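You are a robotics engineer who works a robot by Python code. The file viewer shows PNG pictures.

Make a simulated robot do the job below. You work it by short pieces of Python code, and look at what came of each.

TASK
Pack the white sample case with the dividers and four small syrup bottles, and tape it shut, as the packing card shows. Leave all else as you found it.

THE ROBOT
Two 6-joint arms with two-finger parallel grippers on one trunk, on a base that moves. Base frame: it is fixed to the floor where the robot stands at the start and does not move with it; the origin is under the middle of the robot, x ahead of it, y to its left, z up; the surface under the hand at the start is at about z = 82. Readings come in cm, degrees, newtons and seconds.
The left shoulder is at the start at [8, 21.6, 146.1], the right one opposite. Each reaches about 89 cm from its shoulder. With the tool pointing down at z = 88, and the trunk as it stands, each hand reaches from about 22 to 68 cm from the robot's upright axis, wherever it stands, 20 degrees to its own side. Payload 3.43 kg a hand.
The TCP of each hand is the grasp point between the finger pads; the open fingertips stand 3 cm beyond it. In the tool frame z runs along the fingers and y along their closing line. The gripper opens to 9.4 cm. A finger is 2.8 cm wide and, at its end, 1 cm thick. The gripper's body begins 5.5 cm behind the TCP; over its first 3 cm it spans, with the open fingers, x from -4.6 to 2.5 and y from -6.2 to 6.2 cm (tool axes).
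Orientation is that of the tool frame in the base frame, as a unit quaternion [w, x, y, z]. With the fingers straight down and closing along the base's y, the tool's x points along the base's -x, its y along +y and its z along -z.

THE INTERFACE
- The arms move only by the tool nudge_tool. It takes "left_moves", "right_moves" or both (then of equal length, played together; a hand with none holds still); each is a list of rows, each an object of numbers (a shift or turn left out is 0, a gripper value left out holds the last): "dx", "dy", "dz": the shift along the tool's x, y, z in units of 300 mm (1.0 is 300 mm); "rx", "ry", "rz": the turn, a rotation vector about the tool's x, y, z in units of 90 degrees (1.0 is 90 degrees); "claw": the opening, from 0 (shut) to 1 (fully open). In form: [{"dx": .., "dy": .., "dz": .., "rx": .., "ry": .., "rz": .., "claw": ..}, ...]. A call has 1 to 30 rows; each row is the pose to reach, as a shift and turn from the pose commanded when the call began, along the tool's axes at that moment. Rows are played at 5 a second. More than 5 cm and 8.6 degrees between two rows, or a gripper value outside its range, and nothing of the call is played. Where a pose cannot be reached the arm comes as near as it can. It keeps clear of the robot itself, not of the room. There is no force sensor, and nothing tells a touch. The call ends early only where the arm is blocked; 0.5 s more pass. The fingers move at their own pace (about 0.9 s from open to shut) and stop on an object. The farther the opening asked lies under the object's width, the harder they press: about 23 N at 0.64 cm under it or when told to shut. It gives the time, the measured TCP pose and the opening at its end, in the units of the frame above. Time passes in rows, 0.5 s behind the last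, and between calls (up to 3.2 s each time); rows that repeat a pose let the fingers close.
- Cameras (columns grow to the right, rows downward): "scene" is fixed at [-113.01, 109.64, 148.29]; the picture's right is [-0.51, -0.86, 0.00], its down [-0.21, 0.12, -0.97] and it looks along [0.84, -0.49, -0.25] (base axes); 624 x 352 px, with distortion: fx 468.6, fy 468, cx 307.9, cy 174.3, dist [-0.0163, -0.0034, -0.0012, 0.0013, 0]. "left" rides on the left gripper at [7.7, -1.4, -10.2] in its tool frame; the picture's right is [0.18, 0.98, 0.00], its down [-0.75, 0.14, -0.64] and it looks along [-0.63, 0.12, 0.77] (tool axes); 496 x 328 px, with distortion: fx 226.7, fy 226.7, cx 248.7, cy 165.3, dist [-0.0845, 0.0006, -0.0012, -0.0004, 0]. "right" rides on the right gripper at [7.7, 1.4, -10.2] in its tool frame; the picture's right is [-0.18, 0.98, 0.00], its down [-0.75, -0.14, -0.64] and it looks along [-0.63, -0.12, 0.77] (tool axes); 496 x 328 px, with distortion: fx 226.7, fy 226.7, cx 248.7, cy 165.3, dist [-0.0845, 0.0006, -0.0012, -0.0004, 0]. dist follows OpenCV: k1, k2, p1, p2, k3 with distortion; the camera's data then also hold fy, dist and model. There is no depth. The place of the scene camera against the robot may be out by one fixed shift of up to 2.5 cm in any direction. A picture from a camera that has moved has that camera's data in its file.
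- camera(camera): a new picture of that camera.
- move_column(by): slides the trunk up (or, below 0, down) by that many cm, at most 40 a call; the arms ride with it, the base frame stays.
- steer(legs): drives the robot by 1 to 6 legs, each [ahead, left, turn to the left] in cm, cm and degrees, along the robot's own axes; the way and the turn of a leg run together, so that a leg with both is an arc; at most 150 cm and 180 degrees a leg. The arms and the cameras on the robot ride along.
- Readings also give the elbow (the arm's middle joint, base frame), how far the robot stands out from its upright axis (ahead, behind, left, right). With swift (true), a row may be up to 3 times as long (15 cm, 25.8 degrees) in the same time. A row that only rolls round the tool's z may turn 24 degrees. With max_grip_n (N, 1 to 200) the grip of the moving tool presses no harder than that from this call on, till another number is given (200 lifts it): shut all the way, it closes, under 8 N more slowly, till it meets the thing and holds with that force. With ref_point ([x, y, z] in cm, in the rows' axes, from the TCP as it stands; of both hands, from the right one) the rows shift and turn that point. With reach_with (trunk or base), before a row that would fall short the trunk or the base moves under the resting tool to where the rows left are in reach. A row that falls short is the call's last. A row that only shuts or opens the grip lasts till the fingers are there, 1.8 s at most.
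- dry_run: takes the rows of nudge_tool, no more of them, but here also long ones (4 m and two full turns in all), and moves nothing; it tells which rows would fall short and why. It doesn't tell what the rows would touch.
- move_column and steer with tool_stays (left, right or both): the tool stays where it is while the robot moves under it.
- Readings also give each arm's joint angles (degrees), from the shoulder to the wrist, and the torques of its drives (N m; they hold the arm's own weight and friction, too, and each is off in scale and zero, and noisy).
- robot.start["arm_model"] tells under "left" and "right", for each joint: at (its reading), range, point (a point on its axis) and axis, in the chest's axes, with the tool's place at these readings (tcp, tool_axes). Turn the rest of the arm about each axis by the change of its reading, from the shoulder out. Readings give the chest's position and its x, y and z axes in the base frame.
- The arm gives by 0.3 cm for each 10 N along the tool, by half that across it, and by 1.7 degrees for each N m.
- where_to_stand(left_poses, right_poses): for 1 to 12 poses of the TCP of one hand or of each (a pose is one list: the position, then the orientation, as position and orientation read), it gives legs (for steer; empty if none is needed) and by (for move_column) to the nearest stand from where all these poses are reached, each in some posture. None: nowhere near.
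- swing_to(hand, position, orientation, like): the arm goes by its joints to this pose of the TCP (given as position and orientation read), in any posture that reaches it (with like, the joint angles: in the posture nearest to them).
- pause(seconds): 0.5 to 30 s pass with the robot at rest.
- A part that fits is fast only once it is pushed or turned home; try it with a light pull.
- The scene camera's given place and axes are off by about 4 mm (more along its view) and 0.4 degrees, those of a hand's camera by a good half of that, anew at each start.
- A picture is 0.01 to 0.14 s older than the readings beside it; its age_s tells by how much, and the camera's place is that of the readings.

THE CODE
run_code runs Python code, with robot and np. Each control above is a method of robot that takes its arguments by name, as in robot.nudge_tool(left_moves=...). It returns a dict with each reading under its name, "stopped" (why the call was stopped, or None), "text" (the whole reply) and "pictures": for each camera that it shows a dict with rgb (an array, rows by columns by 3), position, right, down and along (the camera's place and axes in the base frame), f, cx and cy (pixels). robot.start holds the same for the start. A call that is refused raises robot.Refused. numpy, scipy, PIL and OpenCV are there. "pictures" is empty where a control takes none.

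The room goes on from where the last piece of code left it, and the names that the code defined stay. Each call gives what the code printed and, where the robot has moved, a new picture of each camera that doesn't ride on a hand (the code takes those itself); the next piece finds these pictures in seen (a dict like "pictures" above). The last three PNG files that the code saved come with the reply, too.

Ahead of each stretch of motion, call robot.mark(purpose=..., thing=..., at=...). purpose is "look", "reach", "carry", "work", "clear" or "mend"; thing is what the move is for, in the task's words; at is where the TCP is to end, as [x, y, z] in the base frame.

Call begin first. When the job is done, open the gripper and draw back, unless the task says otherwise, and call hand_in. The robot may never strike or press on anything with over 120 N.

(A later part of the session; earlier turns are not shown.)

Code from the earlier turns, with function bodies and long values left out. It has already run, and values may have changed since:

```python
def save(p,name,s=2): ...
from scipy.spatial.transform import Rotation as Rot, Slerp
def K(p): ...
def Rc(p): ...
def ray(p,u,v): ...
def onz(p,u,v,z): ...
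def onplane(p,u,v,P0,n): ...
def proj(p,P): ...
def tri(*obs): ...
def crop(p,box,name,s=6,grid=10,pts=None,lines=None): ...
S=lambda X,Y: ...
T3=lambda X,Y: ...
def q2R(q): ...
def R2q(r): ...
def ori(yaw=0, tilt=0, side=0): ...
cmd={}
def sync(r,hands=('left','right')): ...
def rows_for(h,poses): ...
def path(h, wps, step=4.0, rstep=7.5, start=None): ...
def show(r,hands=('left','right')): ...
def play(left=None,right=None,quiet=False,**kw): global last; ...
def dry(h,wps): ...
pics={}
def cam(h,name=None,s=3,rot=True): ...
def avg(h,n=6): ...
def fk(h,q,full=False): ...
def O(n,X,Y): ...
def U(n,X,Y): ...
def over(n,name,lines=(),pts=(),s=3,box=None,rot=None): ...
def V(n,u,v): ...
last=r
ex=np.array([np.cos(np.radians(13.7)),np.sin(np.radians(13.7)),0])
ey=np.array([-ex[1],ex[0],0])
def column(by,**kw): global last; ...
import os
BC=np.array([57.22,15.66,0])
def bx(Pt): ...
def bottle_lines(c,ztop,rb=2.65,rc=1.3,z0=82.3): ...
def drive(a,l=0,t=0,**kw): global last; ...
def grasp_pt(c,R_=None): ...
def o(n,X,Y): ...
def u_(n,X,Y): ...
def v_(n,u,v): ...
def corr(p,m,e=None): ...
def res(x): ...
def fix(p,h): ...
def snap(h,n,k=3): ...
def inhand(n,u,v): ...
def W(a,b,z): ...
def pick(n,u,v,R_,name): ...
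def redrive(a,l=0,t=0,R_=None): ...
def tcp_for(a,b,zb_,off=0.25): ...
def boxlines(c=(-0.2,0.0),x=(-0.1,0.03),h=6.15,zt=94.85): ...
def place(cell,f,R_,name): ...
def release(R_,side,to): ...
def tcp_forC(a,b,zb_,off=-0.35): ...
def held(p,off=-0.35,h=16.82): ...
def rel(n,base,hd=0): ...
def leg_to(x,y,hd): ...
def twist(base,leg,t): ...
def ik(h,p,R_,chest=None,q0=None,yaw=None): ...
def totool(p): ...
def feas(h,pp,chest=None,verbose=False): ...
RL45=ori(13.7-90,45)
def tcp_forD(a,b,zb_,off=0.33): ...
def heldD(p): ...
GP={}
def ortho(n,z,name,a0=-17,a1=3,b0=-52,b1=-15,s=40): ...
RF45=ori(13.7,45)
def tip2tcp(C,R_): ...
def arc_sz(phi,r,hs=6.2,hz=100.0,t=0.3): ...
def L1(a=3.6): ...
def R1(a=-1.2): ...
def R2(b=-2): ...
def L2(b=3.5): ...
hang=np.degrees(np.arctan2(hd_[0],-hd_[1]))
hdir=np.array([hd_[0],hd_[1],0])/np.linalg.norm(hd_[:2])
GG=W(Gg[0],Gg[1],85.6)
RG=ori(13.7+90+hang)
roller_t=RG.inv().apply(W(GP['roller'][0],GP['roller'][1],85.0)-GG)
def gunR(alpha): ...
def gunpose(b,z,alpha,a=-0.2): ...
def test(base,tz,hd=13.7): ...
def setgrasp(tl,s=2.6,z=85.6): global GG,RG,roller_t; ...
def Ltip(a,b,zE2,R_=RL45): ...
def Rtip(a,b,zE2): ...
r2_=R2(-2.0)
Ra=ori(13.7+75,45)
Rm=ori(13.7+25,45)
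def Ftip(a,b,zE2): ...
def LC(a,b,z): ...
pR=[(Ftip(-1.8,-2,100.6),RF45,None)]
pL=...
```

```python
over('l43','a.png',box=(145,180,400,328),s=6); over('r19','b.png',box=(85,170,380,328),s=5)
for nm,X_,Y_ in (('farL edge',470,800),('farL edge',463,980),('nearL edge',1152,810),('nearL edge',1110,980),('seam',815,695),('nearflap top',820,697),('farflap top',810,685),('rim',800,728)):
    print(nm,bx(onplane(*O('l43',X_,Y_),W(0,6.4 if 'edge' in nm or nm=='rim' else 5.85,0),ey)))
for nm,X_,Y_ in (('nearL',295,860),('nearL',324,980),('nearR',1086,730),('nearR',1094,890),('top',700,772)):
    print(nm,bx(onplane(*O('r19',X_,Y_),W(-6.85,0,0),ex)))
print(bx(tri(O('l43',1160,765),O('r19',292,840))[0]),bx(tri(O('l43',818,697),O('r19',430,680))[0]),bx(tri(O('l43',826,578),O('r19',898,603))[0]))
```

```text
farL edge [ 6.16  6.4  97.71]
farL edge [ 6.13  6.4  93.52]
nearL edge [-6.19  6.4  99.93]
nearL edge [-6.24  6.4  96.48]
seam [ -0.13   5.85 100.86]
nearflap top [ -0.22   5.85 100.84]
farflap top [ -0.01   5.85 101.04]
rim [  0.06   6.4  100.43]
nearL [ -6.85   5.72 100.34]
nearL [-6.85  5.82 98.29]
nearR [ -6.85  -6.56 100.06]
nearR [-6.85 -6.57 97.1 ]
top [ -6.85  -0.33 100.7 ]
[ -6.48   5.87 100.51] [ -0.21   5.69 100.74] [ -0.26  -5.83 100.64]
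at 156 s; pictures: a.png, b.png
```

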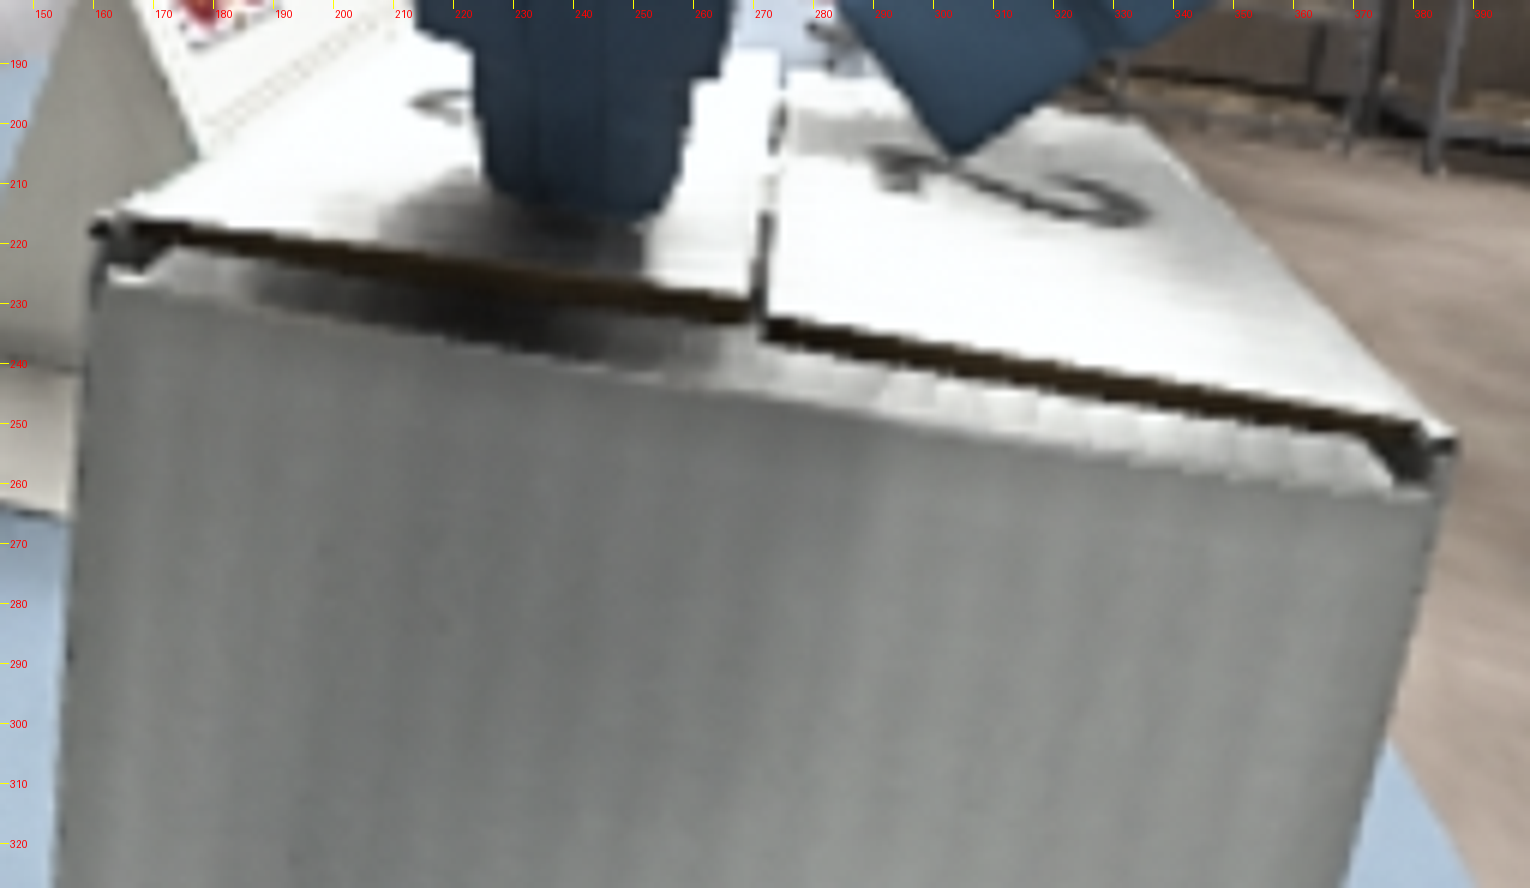

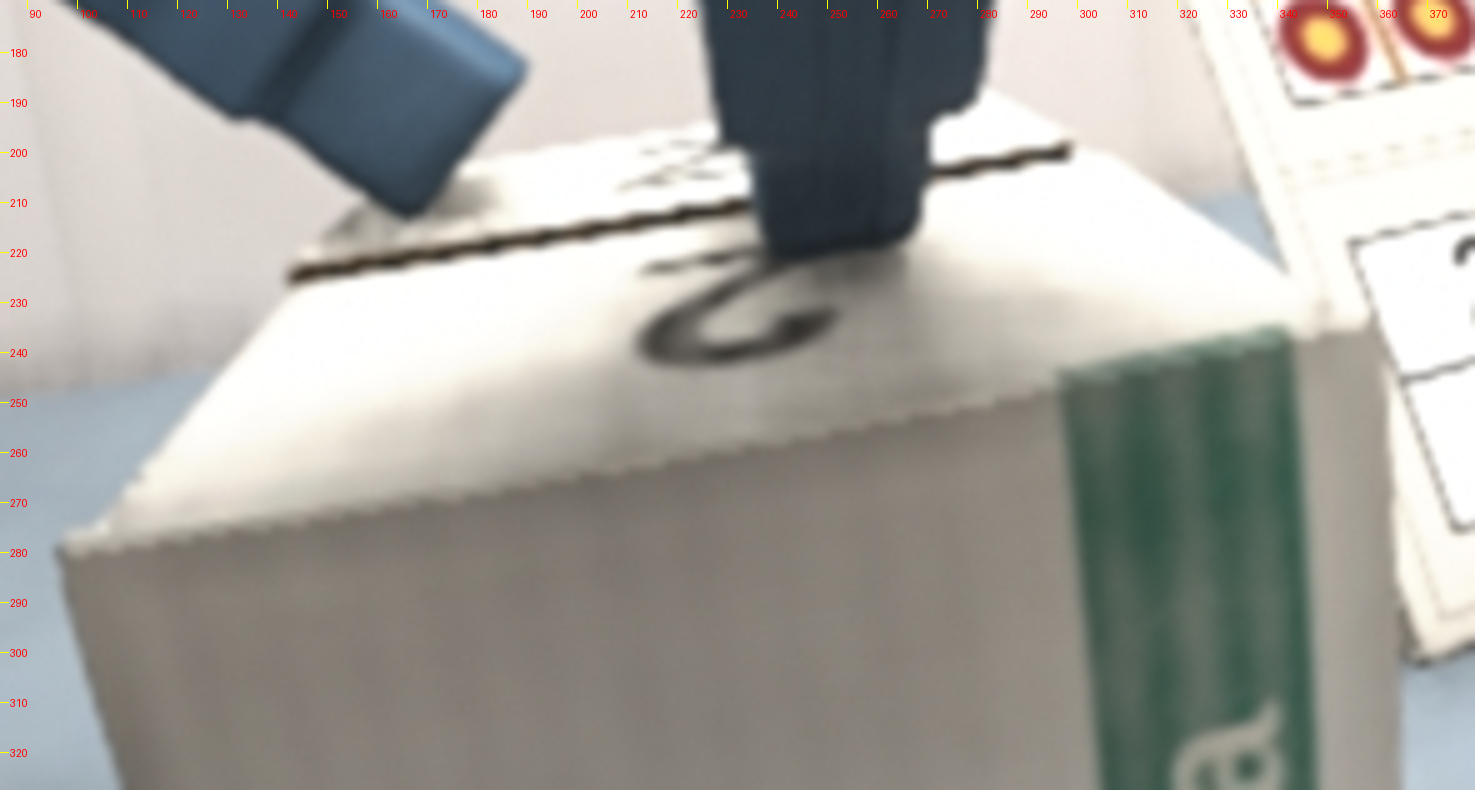

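```python
robot.mark(purpose='work',thing='flaps 2',at=LC(-0.15,3.4,101.4).tolist())
pL=[(LC(1.3,3.4,101.8),RL45,0.1),(LC(0.6,3.4,101.8),RL45,0.2),(LC(-0.15,3.4,101.8),RL45,0.3),(LC(-0.15,3.4,101.8),RL45,0.3),(LC(-0.15,3.4,101.4),RL45,0.3)]
r=play(left=pL)
snap('left','l44'); snap('right','r20')
def setgrasp(tl,s=2.6,z=85.3,flip=True):
    global GG,RG,roller_t
    Gg=GP['hroot']+s*hdir; GG=W(Gg[0],Gg[1],z); RG=ori(13.7-90+hang,-tl) if flip else ori(13.7+90+hang,tl)
    roller_t=RG.inv().apply(W(GP['roller'][0],GP['roller'][1],85.0)-GG)
for flip in (True,False):
  for tl in (0,12):
    setgrasp(tl,flip=flip)
    TP=[gunpose(-12,96,115),gunpose(-7.9,93,105),gunpose(-7.9,100,100),gunpose(-6,102,95),gunpose(0,102,90),gunpose(6,102,50),gunpose(7.3,100,40),gunpose(7.3,94,35),gunpose(7.3,94,70),gunpose(10,94,100)]
    q=[-20,10,0,100,-60,-40,40 if flip else -140]; qs=[];es=[]
    for p_,R_,c in TP: q,e=ik('right',p_,R_,q0=q); qs.append(q); es.append(e)
    qs=np.array(qs); g,e=ik('right',GG,RG,q0=[20,30,0,60,-10,-90,60 if flip else -120])
    print(flip,tl,'err %.2f'%max(es),'j4',qs[:,3].round(),'\n    j5',qs[:,4].round(),'j6',qs[:,5].round(),'\n    j7',qs[:,6].round(),'G',g.round(),round(e,2))
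```

```text
t 157.2 stopped None
left [55.82, 20.84, 103.72] gap 2.86 err [ 0.05 -0.15  0.2 ] [-0.25  0.08  0.15] 
   q [0.3, 17.6, 0.0, 91.0, 46.9, -103.0, -76.6] tq [-0.19, 13.7, -0.78, 4.87, -0.31, -0.58, -0.12]
True 0 err 0.00 j4 [120. 115. 125. 126. 118.  82.  66.  43.  85.  98.] 
    j5 [-24. -63. -47. -50. -62. -81. -88. -97. -84. -79.] j6 [-16. -25. -35. -42. -50. -60. -61. -63. -56. -51.] 
    j7 [40. 67. 42. 38. 41. 24. 27. 42. 50. 74.] G [ 20.  16.   0.  71.  -0. -87.  61.] 0.0
True 12 err 0.00 j4 [126. 121. 130. 130. 121.  78.  58.  26.  86. 104.] 
    j5 [ -1. -33. -31. -38. -50. -76. -83. -90. -72. -60.] j6 [-34. -37. -52. -59. -65. -73. -73. -73. -67. -58.] 
    j7 [17. 38. 27. 25. 29. 21. 26. 45. 40. 57.] G [ 25.  20.   0.  64.  10. -91.  56.] 0.0
False 0 err 0.00 j4 [120. 115. 125. 126. 118.  82.  66.  43.  85.  98.] 
    j5 [-24. -63. -47. -51. -62. -81. -88. -97. -84. -79.] j6 [-16. -25. -35. -42. -50. -60. -61. -63. -56. -51.] 
    j7 [-140. -113. -138. -142. -139. -156. -153. -138. -130. -106.] G [  20.   16.    0.   71.   -0.  -87. -119.] 0.0
False 12 err 0.00 j4 [126. 121. 130. 130. 121.  78.  58.  26.  86. 104.] 
    j5 [ -1. -33. -31. -38. -50. -76. -83. -90. -72. -60.] j6 [-34. -37. -52. -59. -65. -73. -73. -73. -67. -58.] 
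    j7 [-163. -142. -153. -155. -151. -159. -154. -135. -140. -123.] G [  25.   20.    0.   64.   10.  -91. -124.] 0.0
at 157 s; pictures: scene, l44.png, r20.png
```

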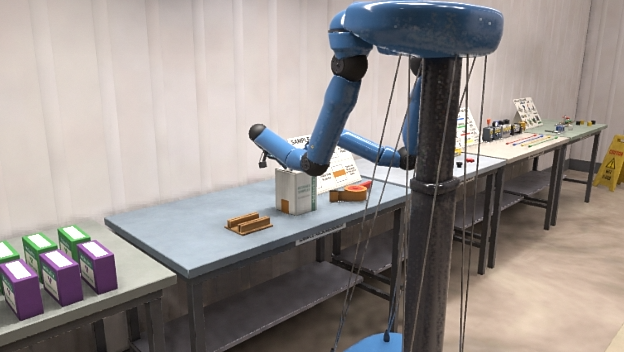

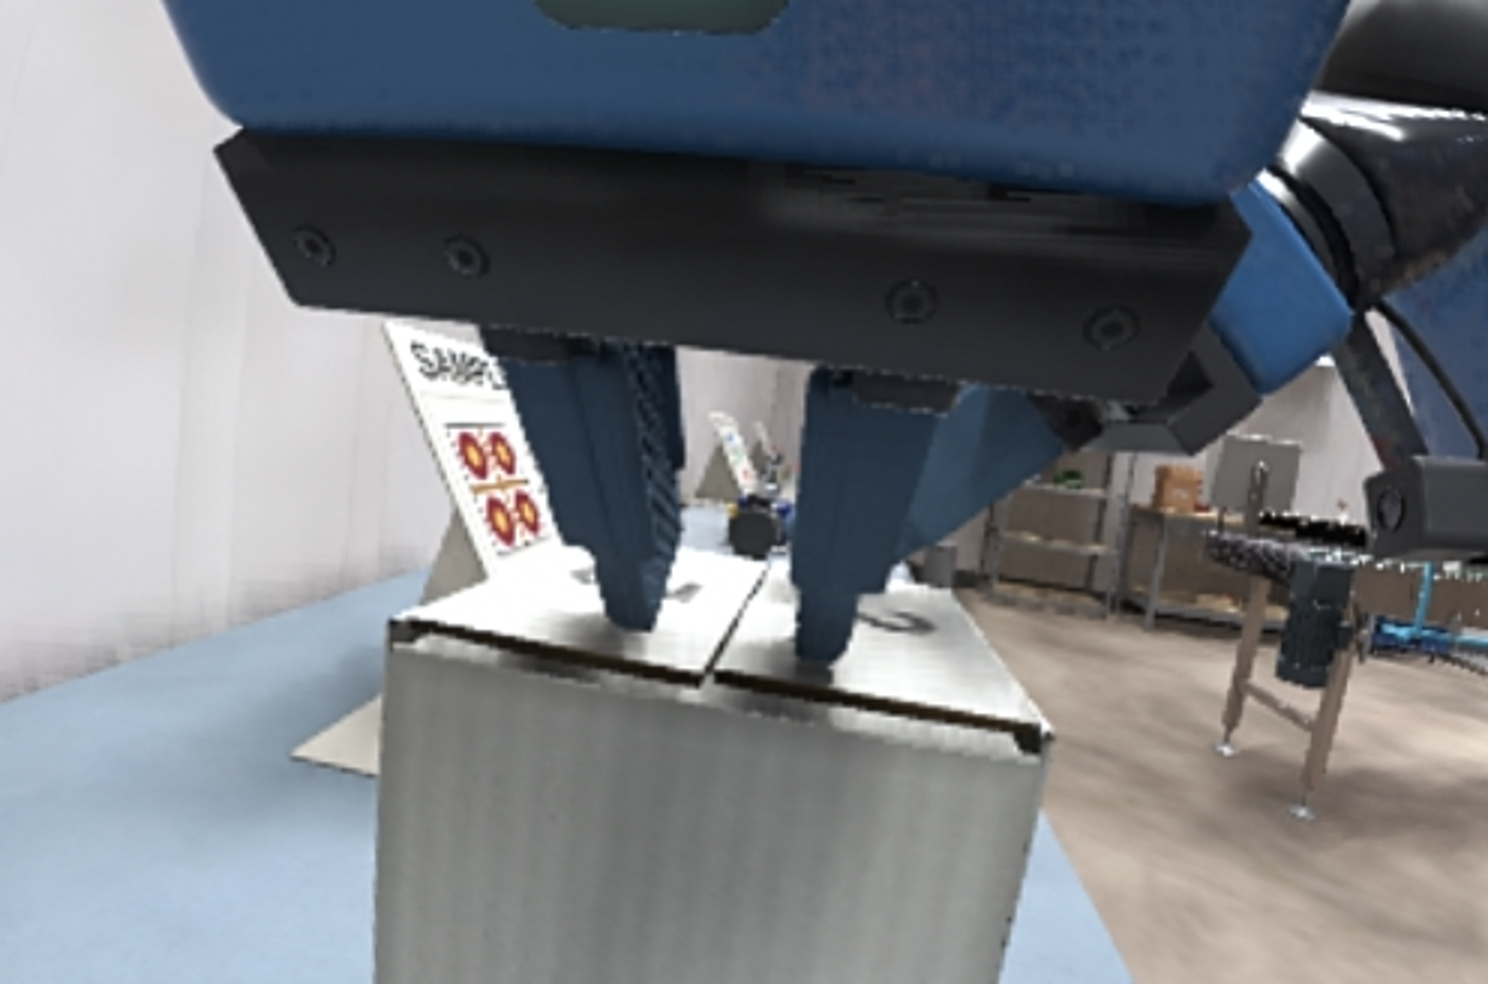

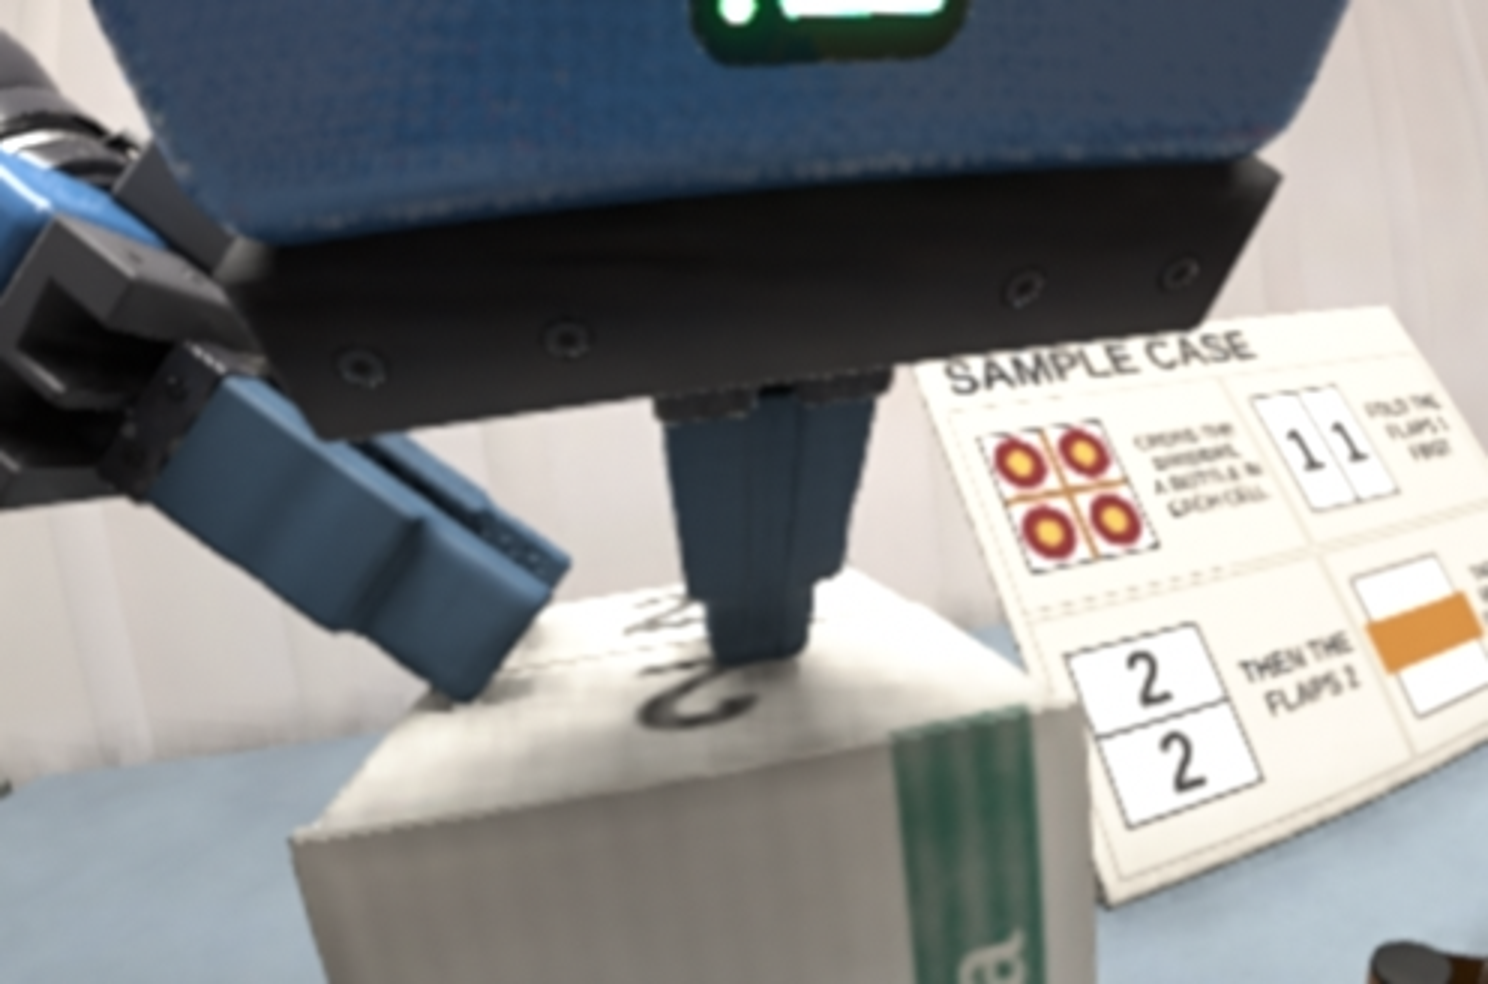

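```python
setgrasp(12,s=2.6,z=85.4,flip=True)
robot.mark(purpose='reach',thing='tape gun',at=GG.tolist())
zg=RG.apply([0,0,1.])
sl=Slerp([0,1],Rot.concatenate([RF45,RG]))
pR=path('right',[(cmd['right'][0]+W(-2,-2,2.5)-BC,RF45,0.0),(W(-8,-22,103),sl(.5),0.6),(GG+[0,0,8],RG,0.6)],step=3.5,rstep=8.3)
feas('right',pR)
r=play(right=pR)
p=snap('right','r21'); snap('left','l45')
gl=[(W(*GP['hroot']),W(*GP['hend'])),(GG,GG+3*zg,(255,255,0))]
over('r21','a.png',gl); os.remove('r21.png')
```

```text
right 14 rows; max err 0.0 at 0 max dq [ 6.29  4.84  0.   10.23  3.75  3.71  2.84] 
  min [ -37.42   -3.6     0.     80.17  -25.99 -106.71   32.52] 
  max [ 24.99  19.02   0.   124.86  10.32 -78.62  58.35]
t 160.6 stopped None
right [62.67, -23.43, 93.51] gap 5.6 err [ 0.04 -0.07  0.11] [ 0.06  0.11 -0.13] 
   q [25.2, 19.0, 0.0, 80.5, 10.3, -106.2, 58.3] tq [-1.58, 14.65, -0.74, 7.42, -0.25, 0.11, 0.11]
at 161 s; pictures: scene, l45.png, a.png
```

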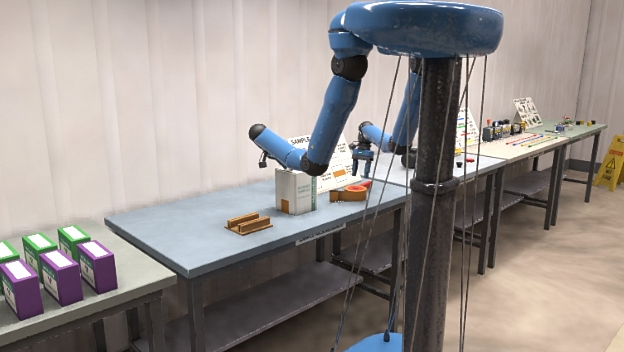

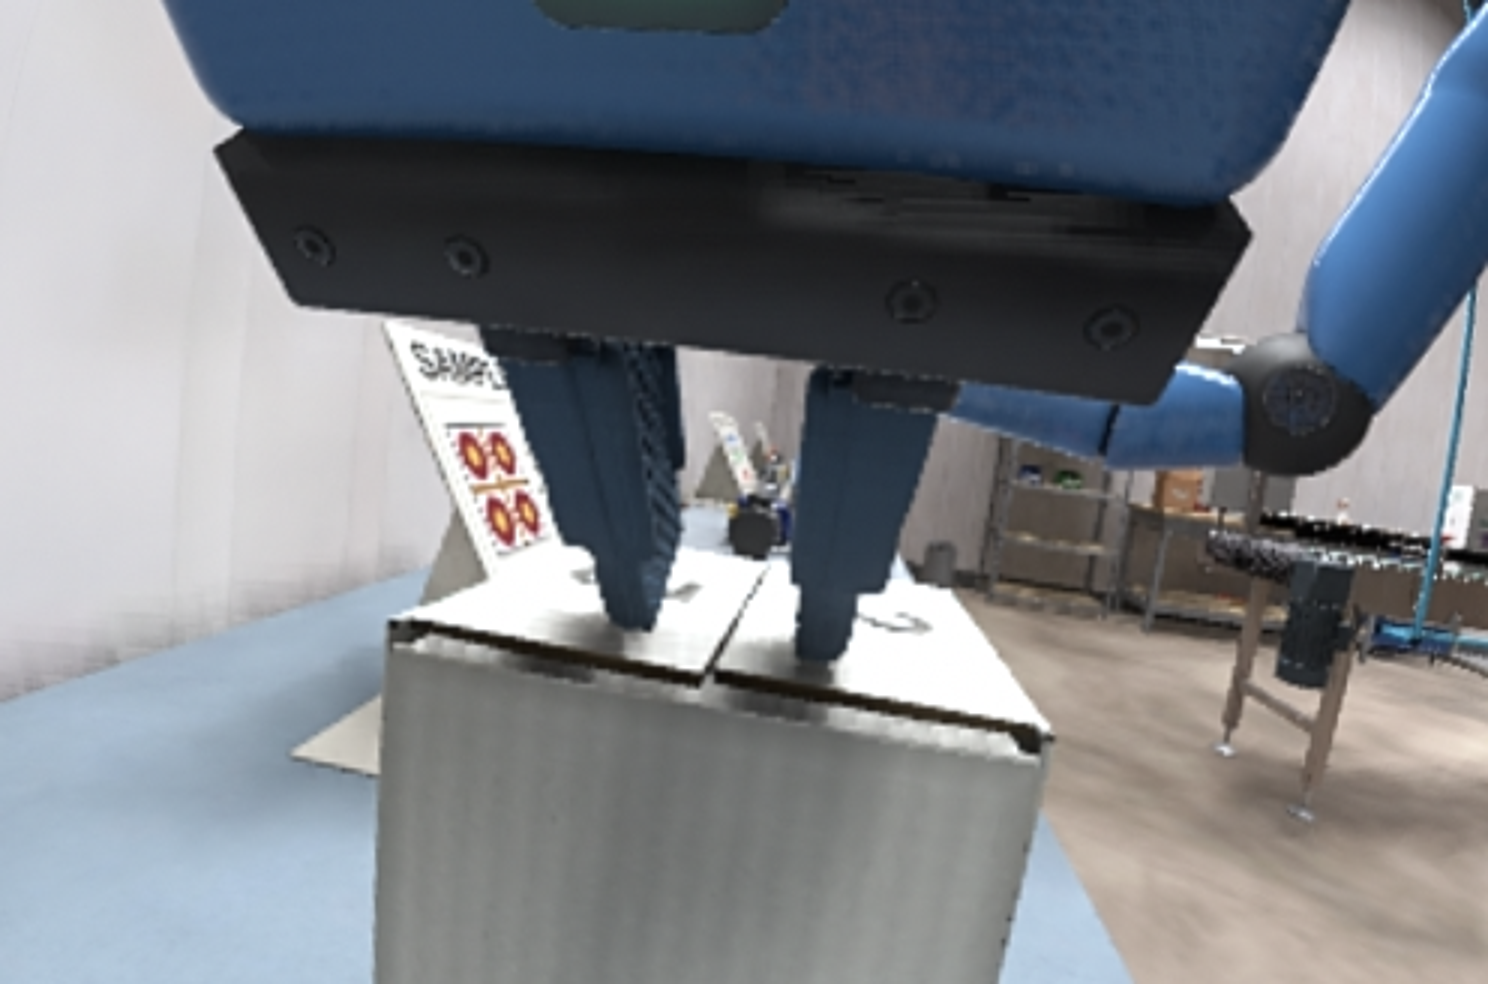

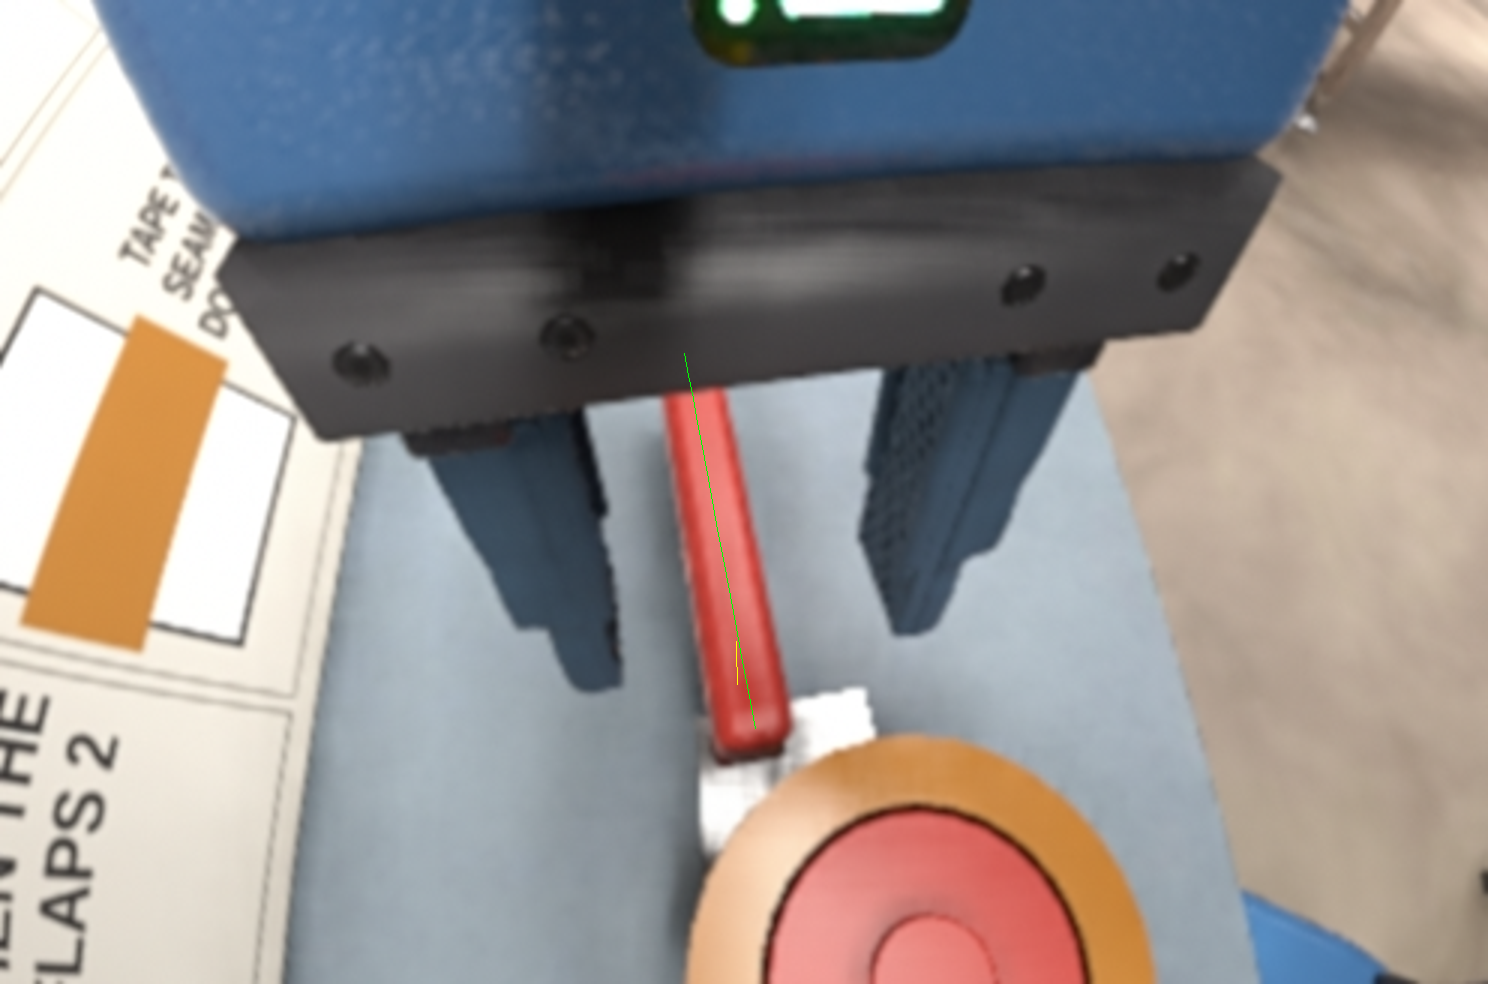

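```python
print(GP); print(GG,RG.as_quat(),roller_t)
print(cmd['right'][0],cmd['left'][0])
print(last['text'] if isinstance(last,dict) and 'text' in last else last)
```

```text
{'roller': array([ -3.58, -19.66,  87.43]), 'bladetip': array([ -5.82, -21.19,  87.33]), 'bladeroot': array([ -4.98, -21.76,  87.41]), 'tabbottom': array([ -5.87, -21.04,  82.91]), 'roll': array([ -8.11, -30.85,  87.2 ]), 'hroot': array([ -4.38, -36.62,  86.19]), 'hend': array([ -2.4 , -49.28,  86.11])}
[ 62.63 -23.36  85.4 ] [ 0.55  0.83  0.06 -0.09] [18.73  3.42  4.39]
[ 62.63 -23.36  93.4 ] [ 55.77  20.99 103.52]
time: 160.6
left_position: [55.82, 20.85, 103.73]
left_orientation: [0.302, 0.569, 0.727, -0.238]
left_finger_gap: 2.86
left_joint angles: [0.3, 17.6, 0.0, 91.0, 46.9, -103.1, -76.5]
left_joint torques: [0.44, 13.11, -0.77, 4.9, -0.39, -0.48, -0.14]
left_elbow: [22.25, 27.4, 111.69]
right_position: [62.67, -23.43, 93.51]
right_orientation: [-0.088, 0.553, 0.827, 0.058]
right_finger_gap: 5.6
right_joint angles: [25.2, 19.0, 0.0, 80.5, 10.3, -106.2, 58.3]
right_joint torques: [-1.58, 14.65, -0.74, 7.42, -0.25, 0.11, 0.11]
right_elbow: [32.68, -20.92, 111.73]
right joints allow a turn about the tool's z of: [110.0, -230.0]
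trunk travel left (down, up): [-78.1, 5.9]
robot x, y, heading: [5.4, 1.34, 13.7]
stands out: [58.6, 35.8, 37.0, 47.3]
chest position: [5.1, 1.04, 145.06]
chest axes: [[0.9715, 0.2371, 0.0004], [-0.2371, 0.9715, -0.0001], [-0.0004, 0.0, 1.0]]
at 161 s; pictures: none, as the robot has not moved
```

```python
snap('right','r22'); snap('left','l46'); pics['s11']=avg('scene',6); over('s11','a.png',box=(200,90,420,230),s=6)
```

```text
at 161 s; pictures: r22.png, l46.png, a.png
```

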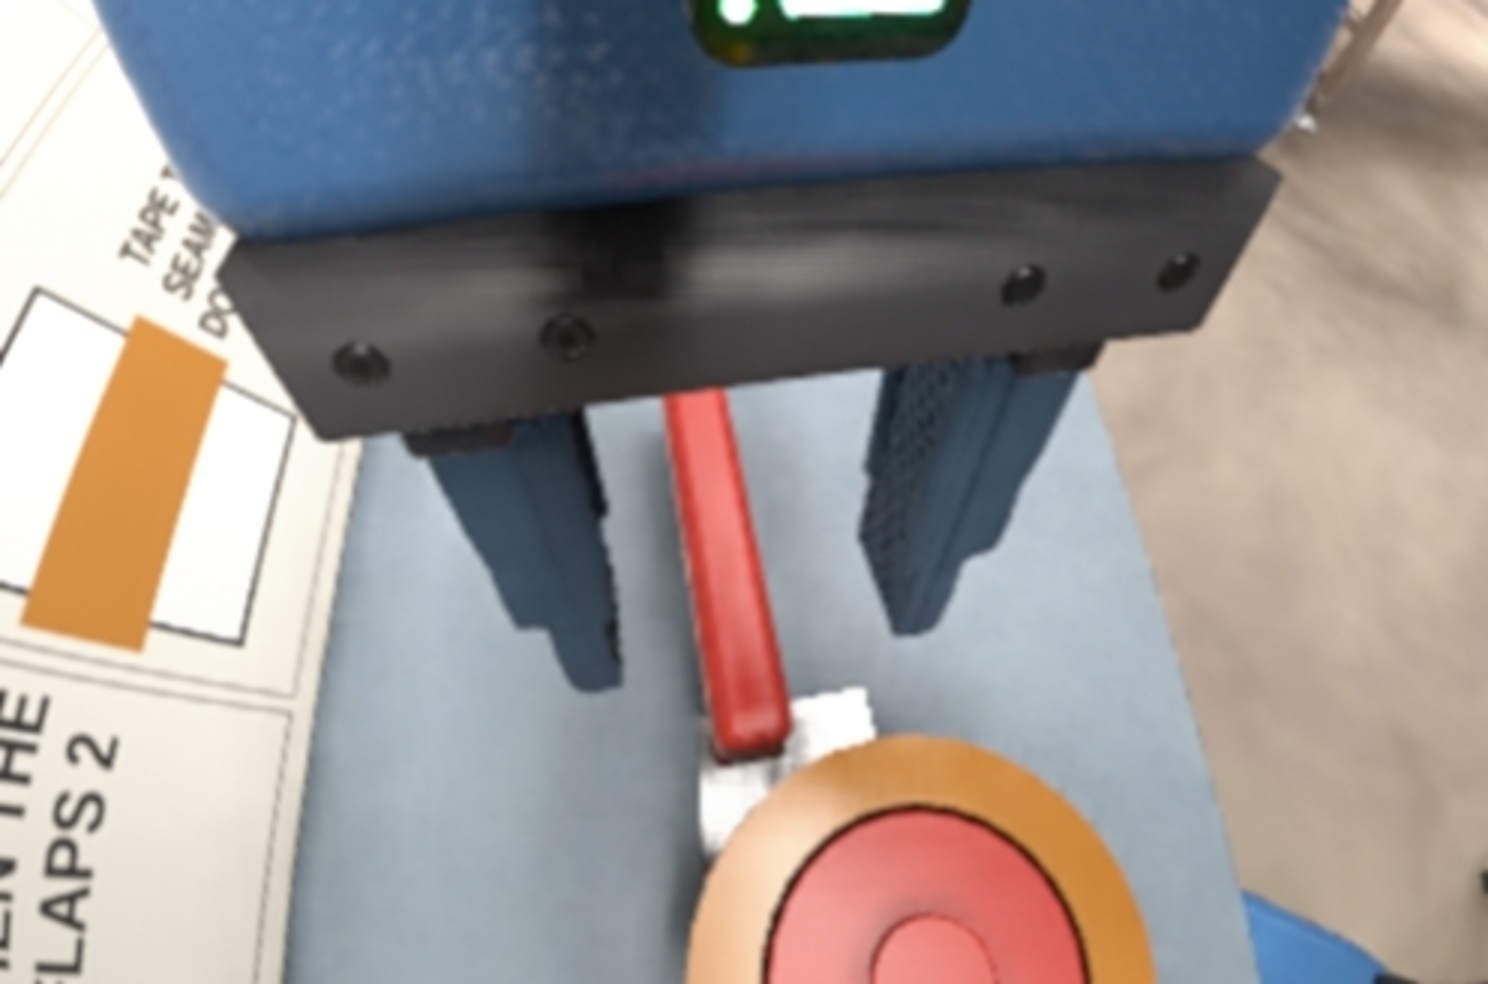

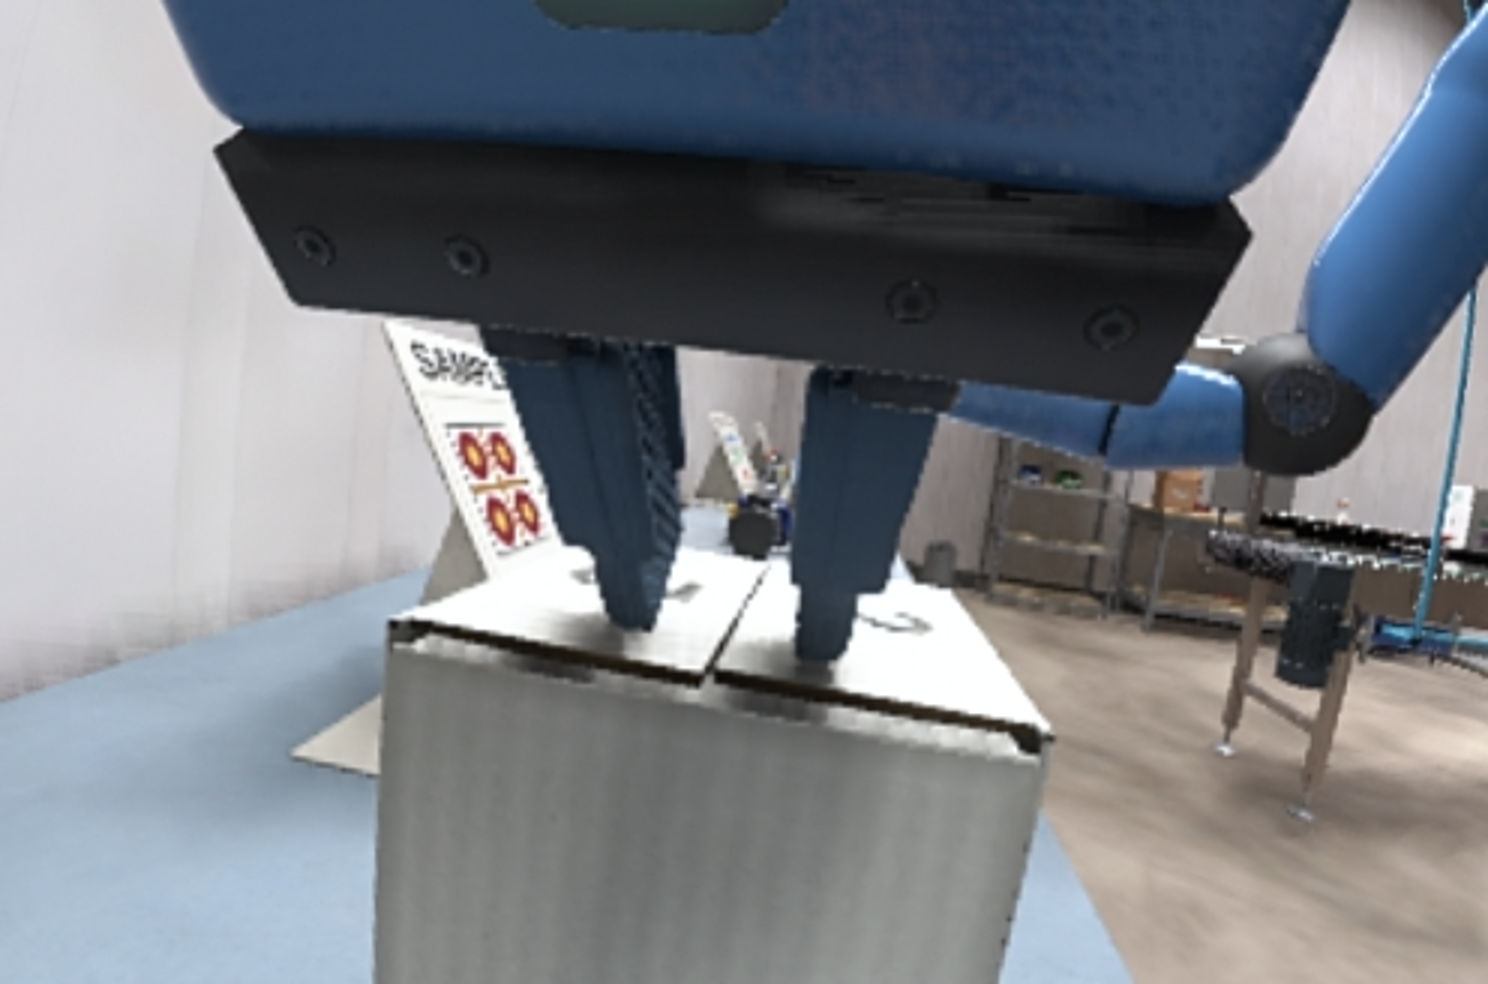

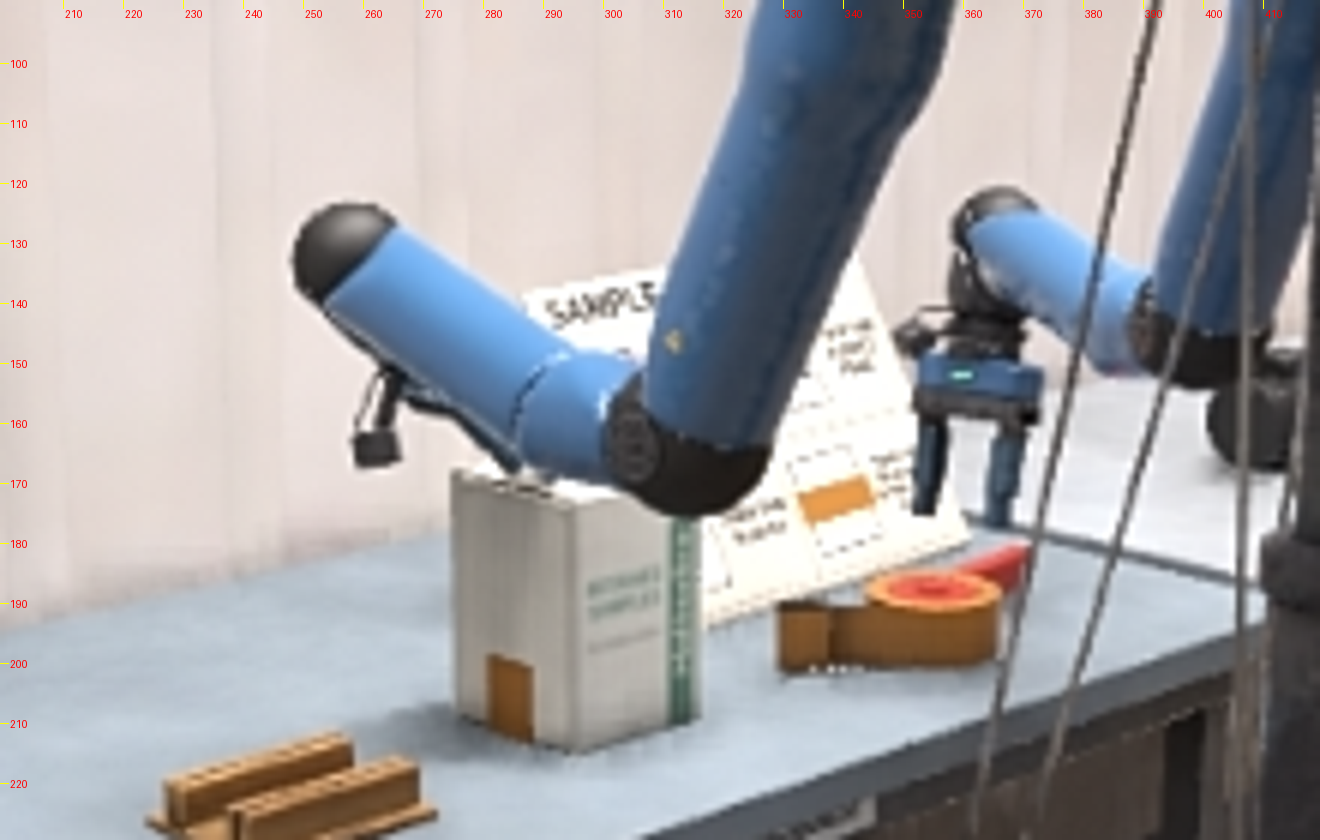

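```python
setgrasp(12,s=2.6,z=85.8,flip=True)
robot.mark(purpose='reach',thing='tape gun',at=GG.round(1).tolist())
pp=path('right',[(GG+[0,0,3],RG,0.5,2.6),(GG,RG,0.5,1.5)])
pp+=[(GG,RG,0.0)]
r=play(right=pp,max_grip_n=200)
print(r['text'])
snap('right','r23')
```

```text
t 162.7 stopped None
right [62.59, -23.34, 85.82] gap 2.65 err [-0.04  0.02  0.02] [ 0.06  0.11 -0.13] 
   q [25.1, 19.8, 0.0, 65.5, 9.9, -92.2, 55.9] tq [-1.07, 14.49, -0.68, 7.14, -0.24, 0.01, 0.16]
time: 162.7
left_position: [55.82, 20.85, 103.73]
left_orientation: [0.302, 0.569, 0.727, -0.238]
left_finger_gap: 2.86
left_joint angles: [0.3, 17.6, 0.0, 91.0, 46.9, -103.1, -76.5]
left_joint torques: [0.62, 13.36, -0.94, 4.94, -0.4, -0.46, -0.17]
left_elbow: [21.94, 27.15, 111.8]
right_position: [62.59, -23.34, 85.82]
right_orientation: [-0.088, 0.553, 0.827, 0.058]
right_finger_gap: 2.65
right_joint angles: [25.1, 19.8, 0.0, 65.5, 9.9, -92.2, 55.9]
right_joint torques: [-1.07, 14.49, -0.68, 7.14, -0.24, 0.01, 0.16]
right_elbow: [33.67, -21.19, 112.02]
right joints allow a turn about the tool's z of: [110.0, -220.0]
trunk travel left (down, up): [-78.1, 5.9]
robot x, y, heading: [5.4, 1.34, 13.7]
stands out: [58.6, 35.8, 37.0, 47.3]
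chest position: [5.12, 1.03, 145.06]
chest axes: [[0.9714, 0.2373, 0.0002], [-0.2373, 0.9714, 0.0001], [-0.0002, -0.0001, 1.0]]
at 163 s; pictures: scene, r23.png
```

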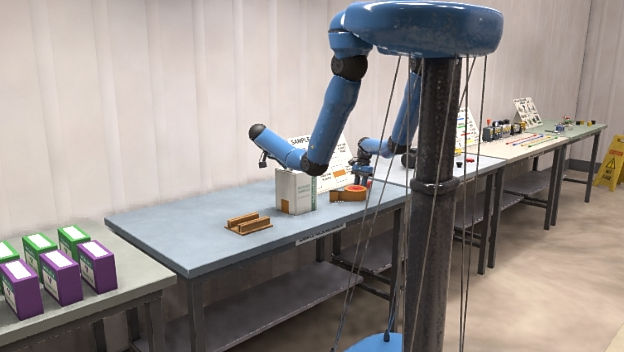

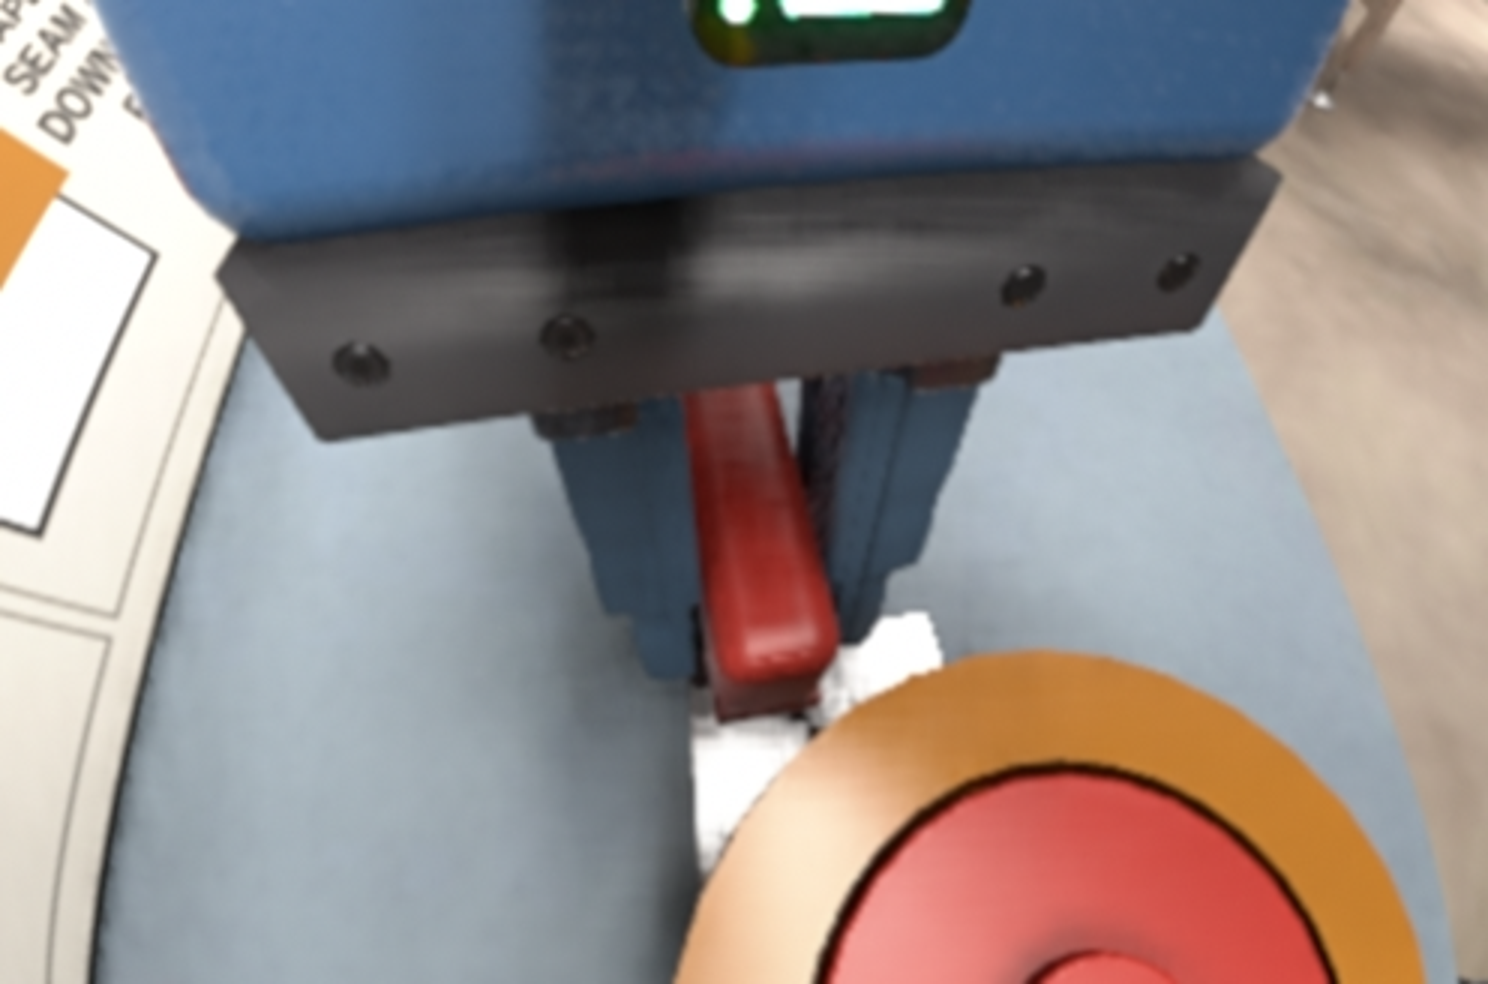

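```python
pics['r23a']=pics['r23']
p=pics['r23']; T=lambda v: p['tcp']+p['Rt'].apply(v)
g=2.65/2
L=[]
for s_ in (-1,1):
    y=s_*g-0.19
    L+=[(T([1.4,y,-2]),T([1.4,y,1.5])),(T([1.4,y,1.5]),T([1.0,y,3])),(T([1.0,y,3]),T([-1.0,y,3]))]
over('r23','a.png',lines=L,box=(190,110,330,290),s=7)
over('r23','b.png',box=(190,110,330,290),s=7)
```

```text
at 163 s; pictures: a.png, b.png
```

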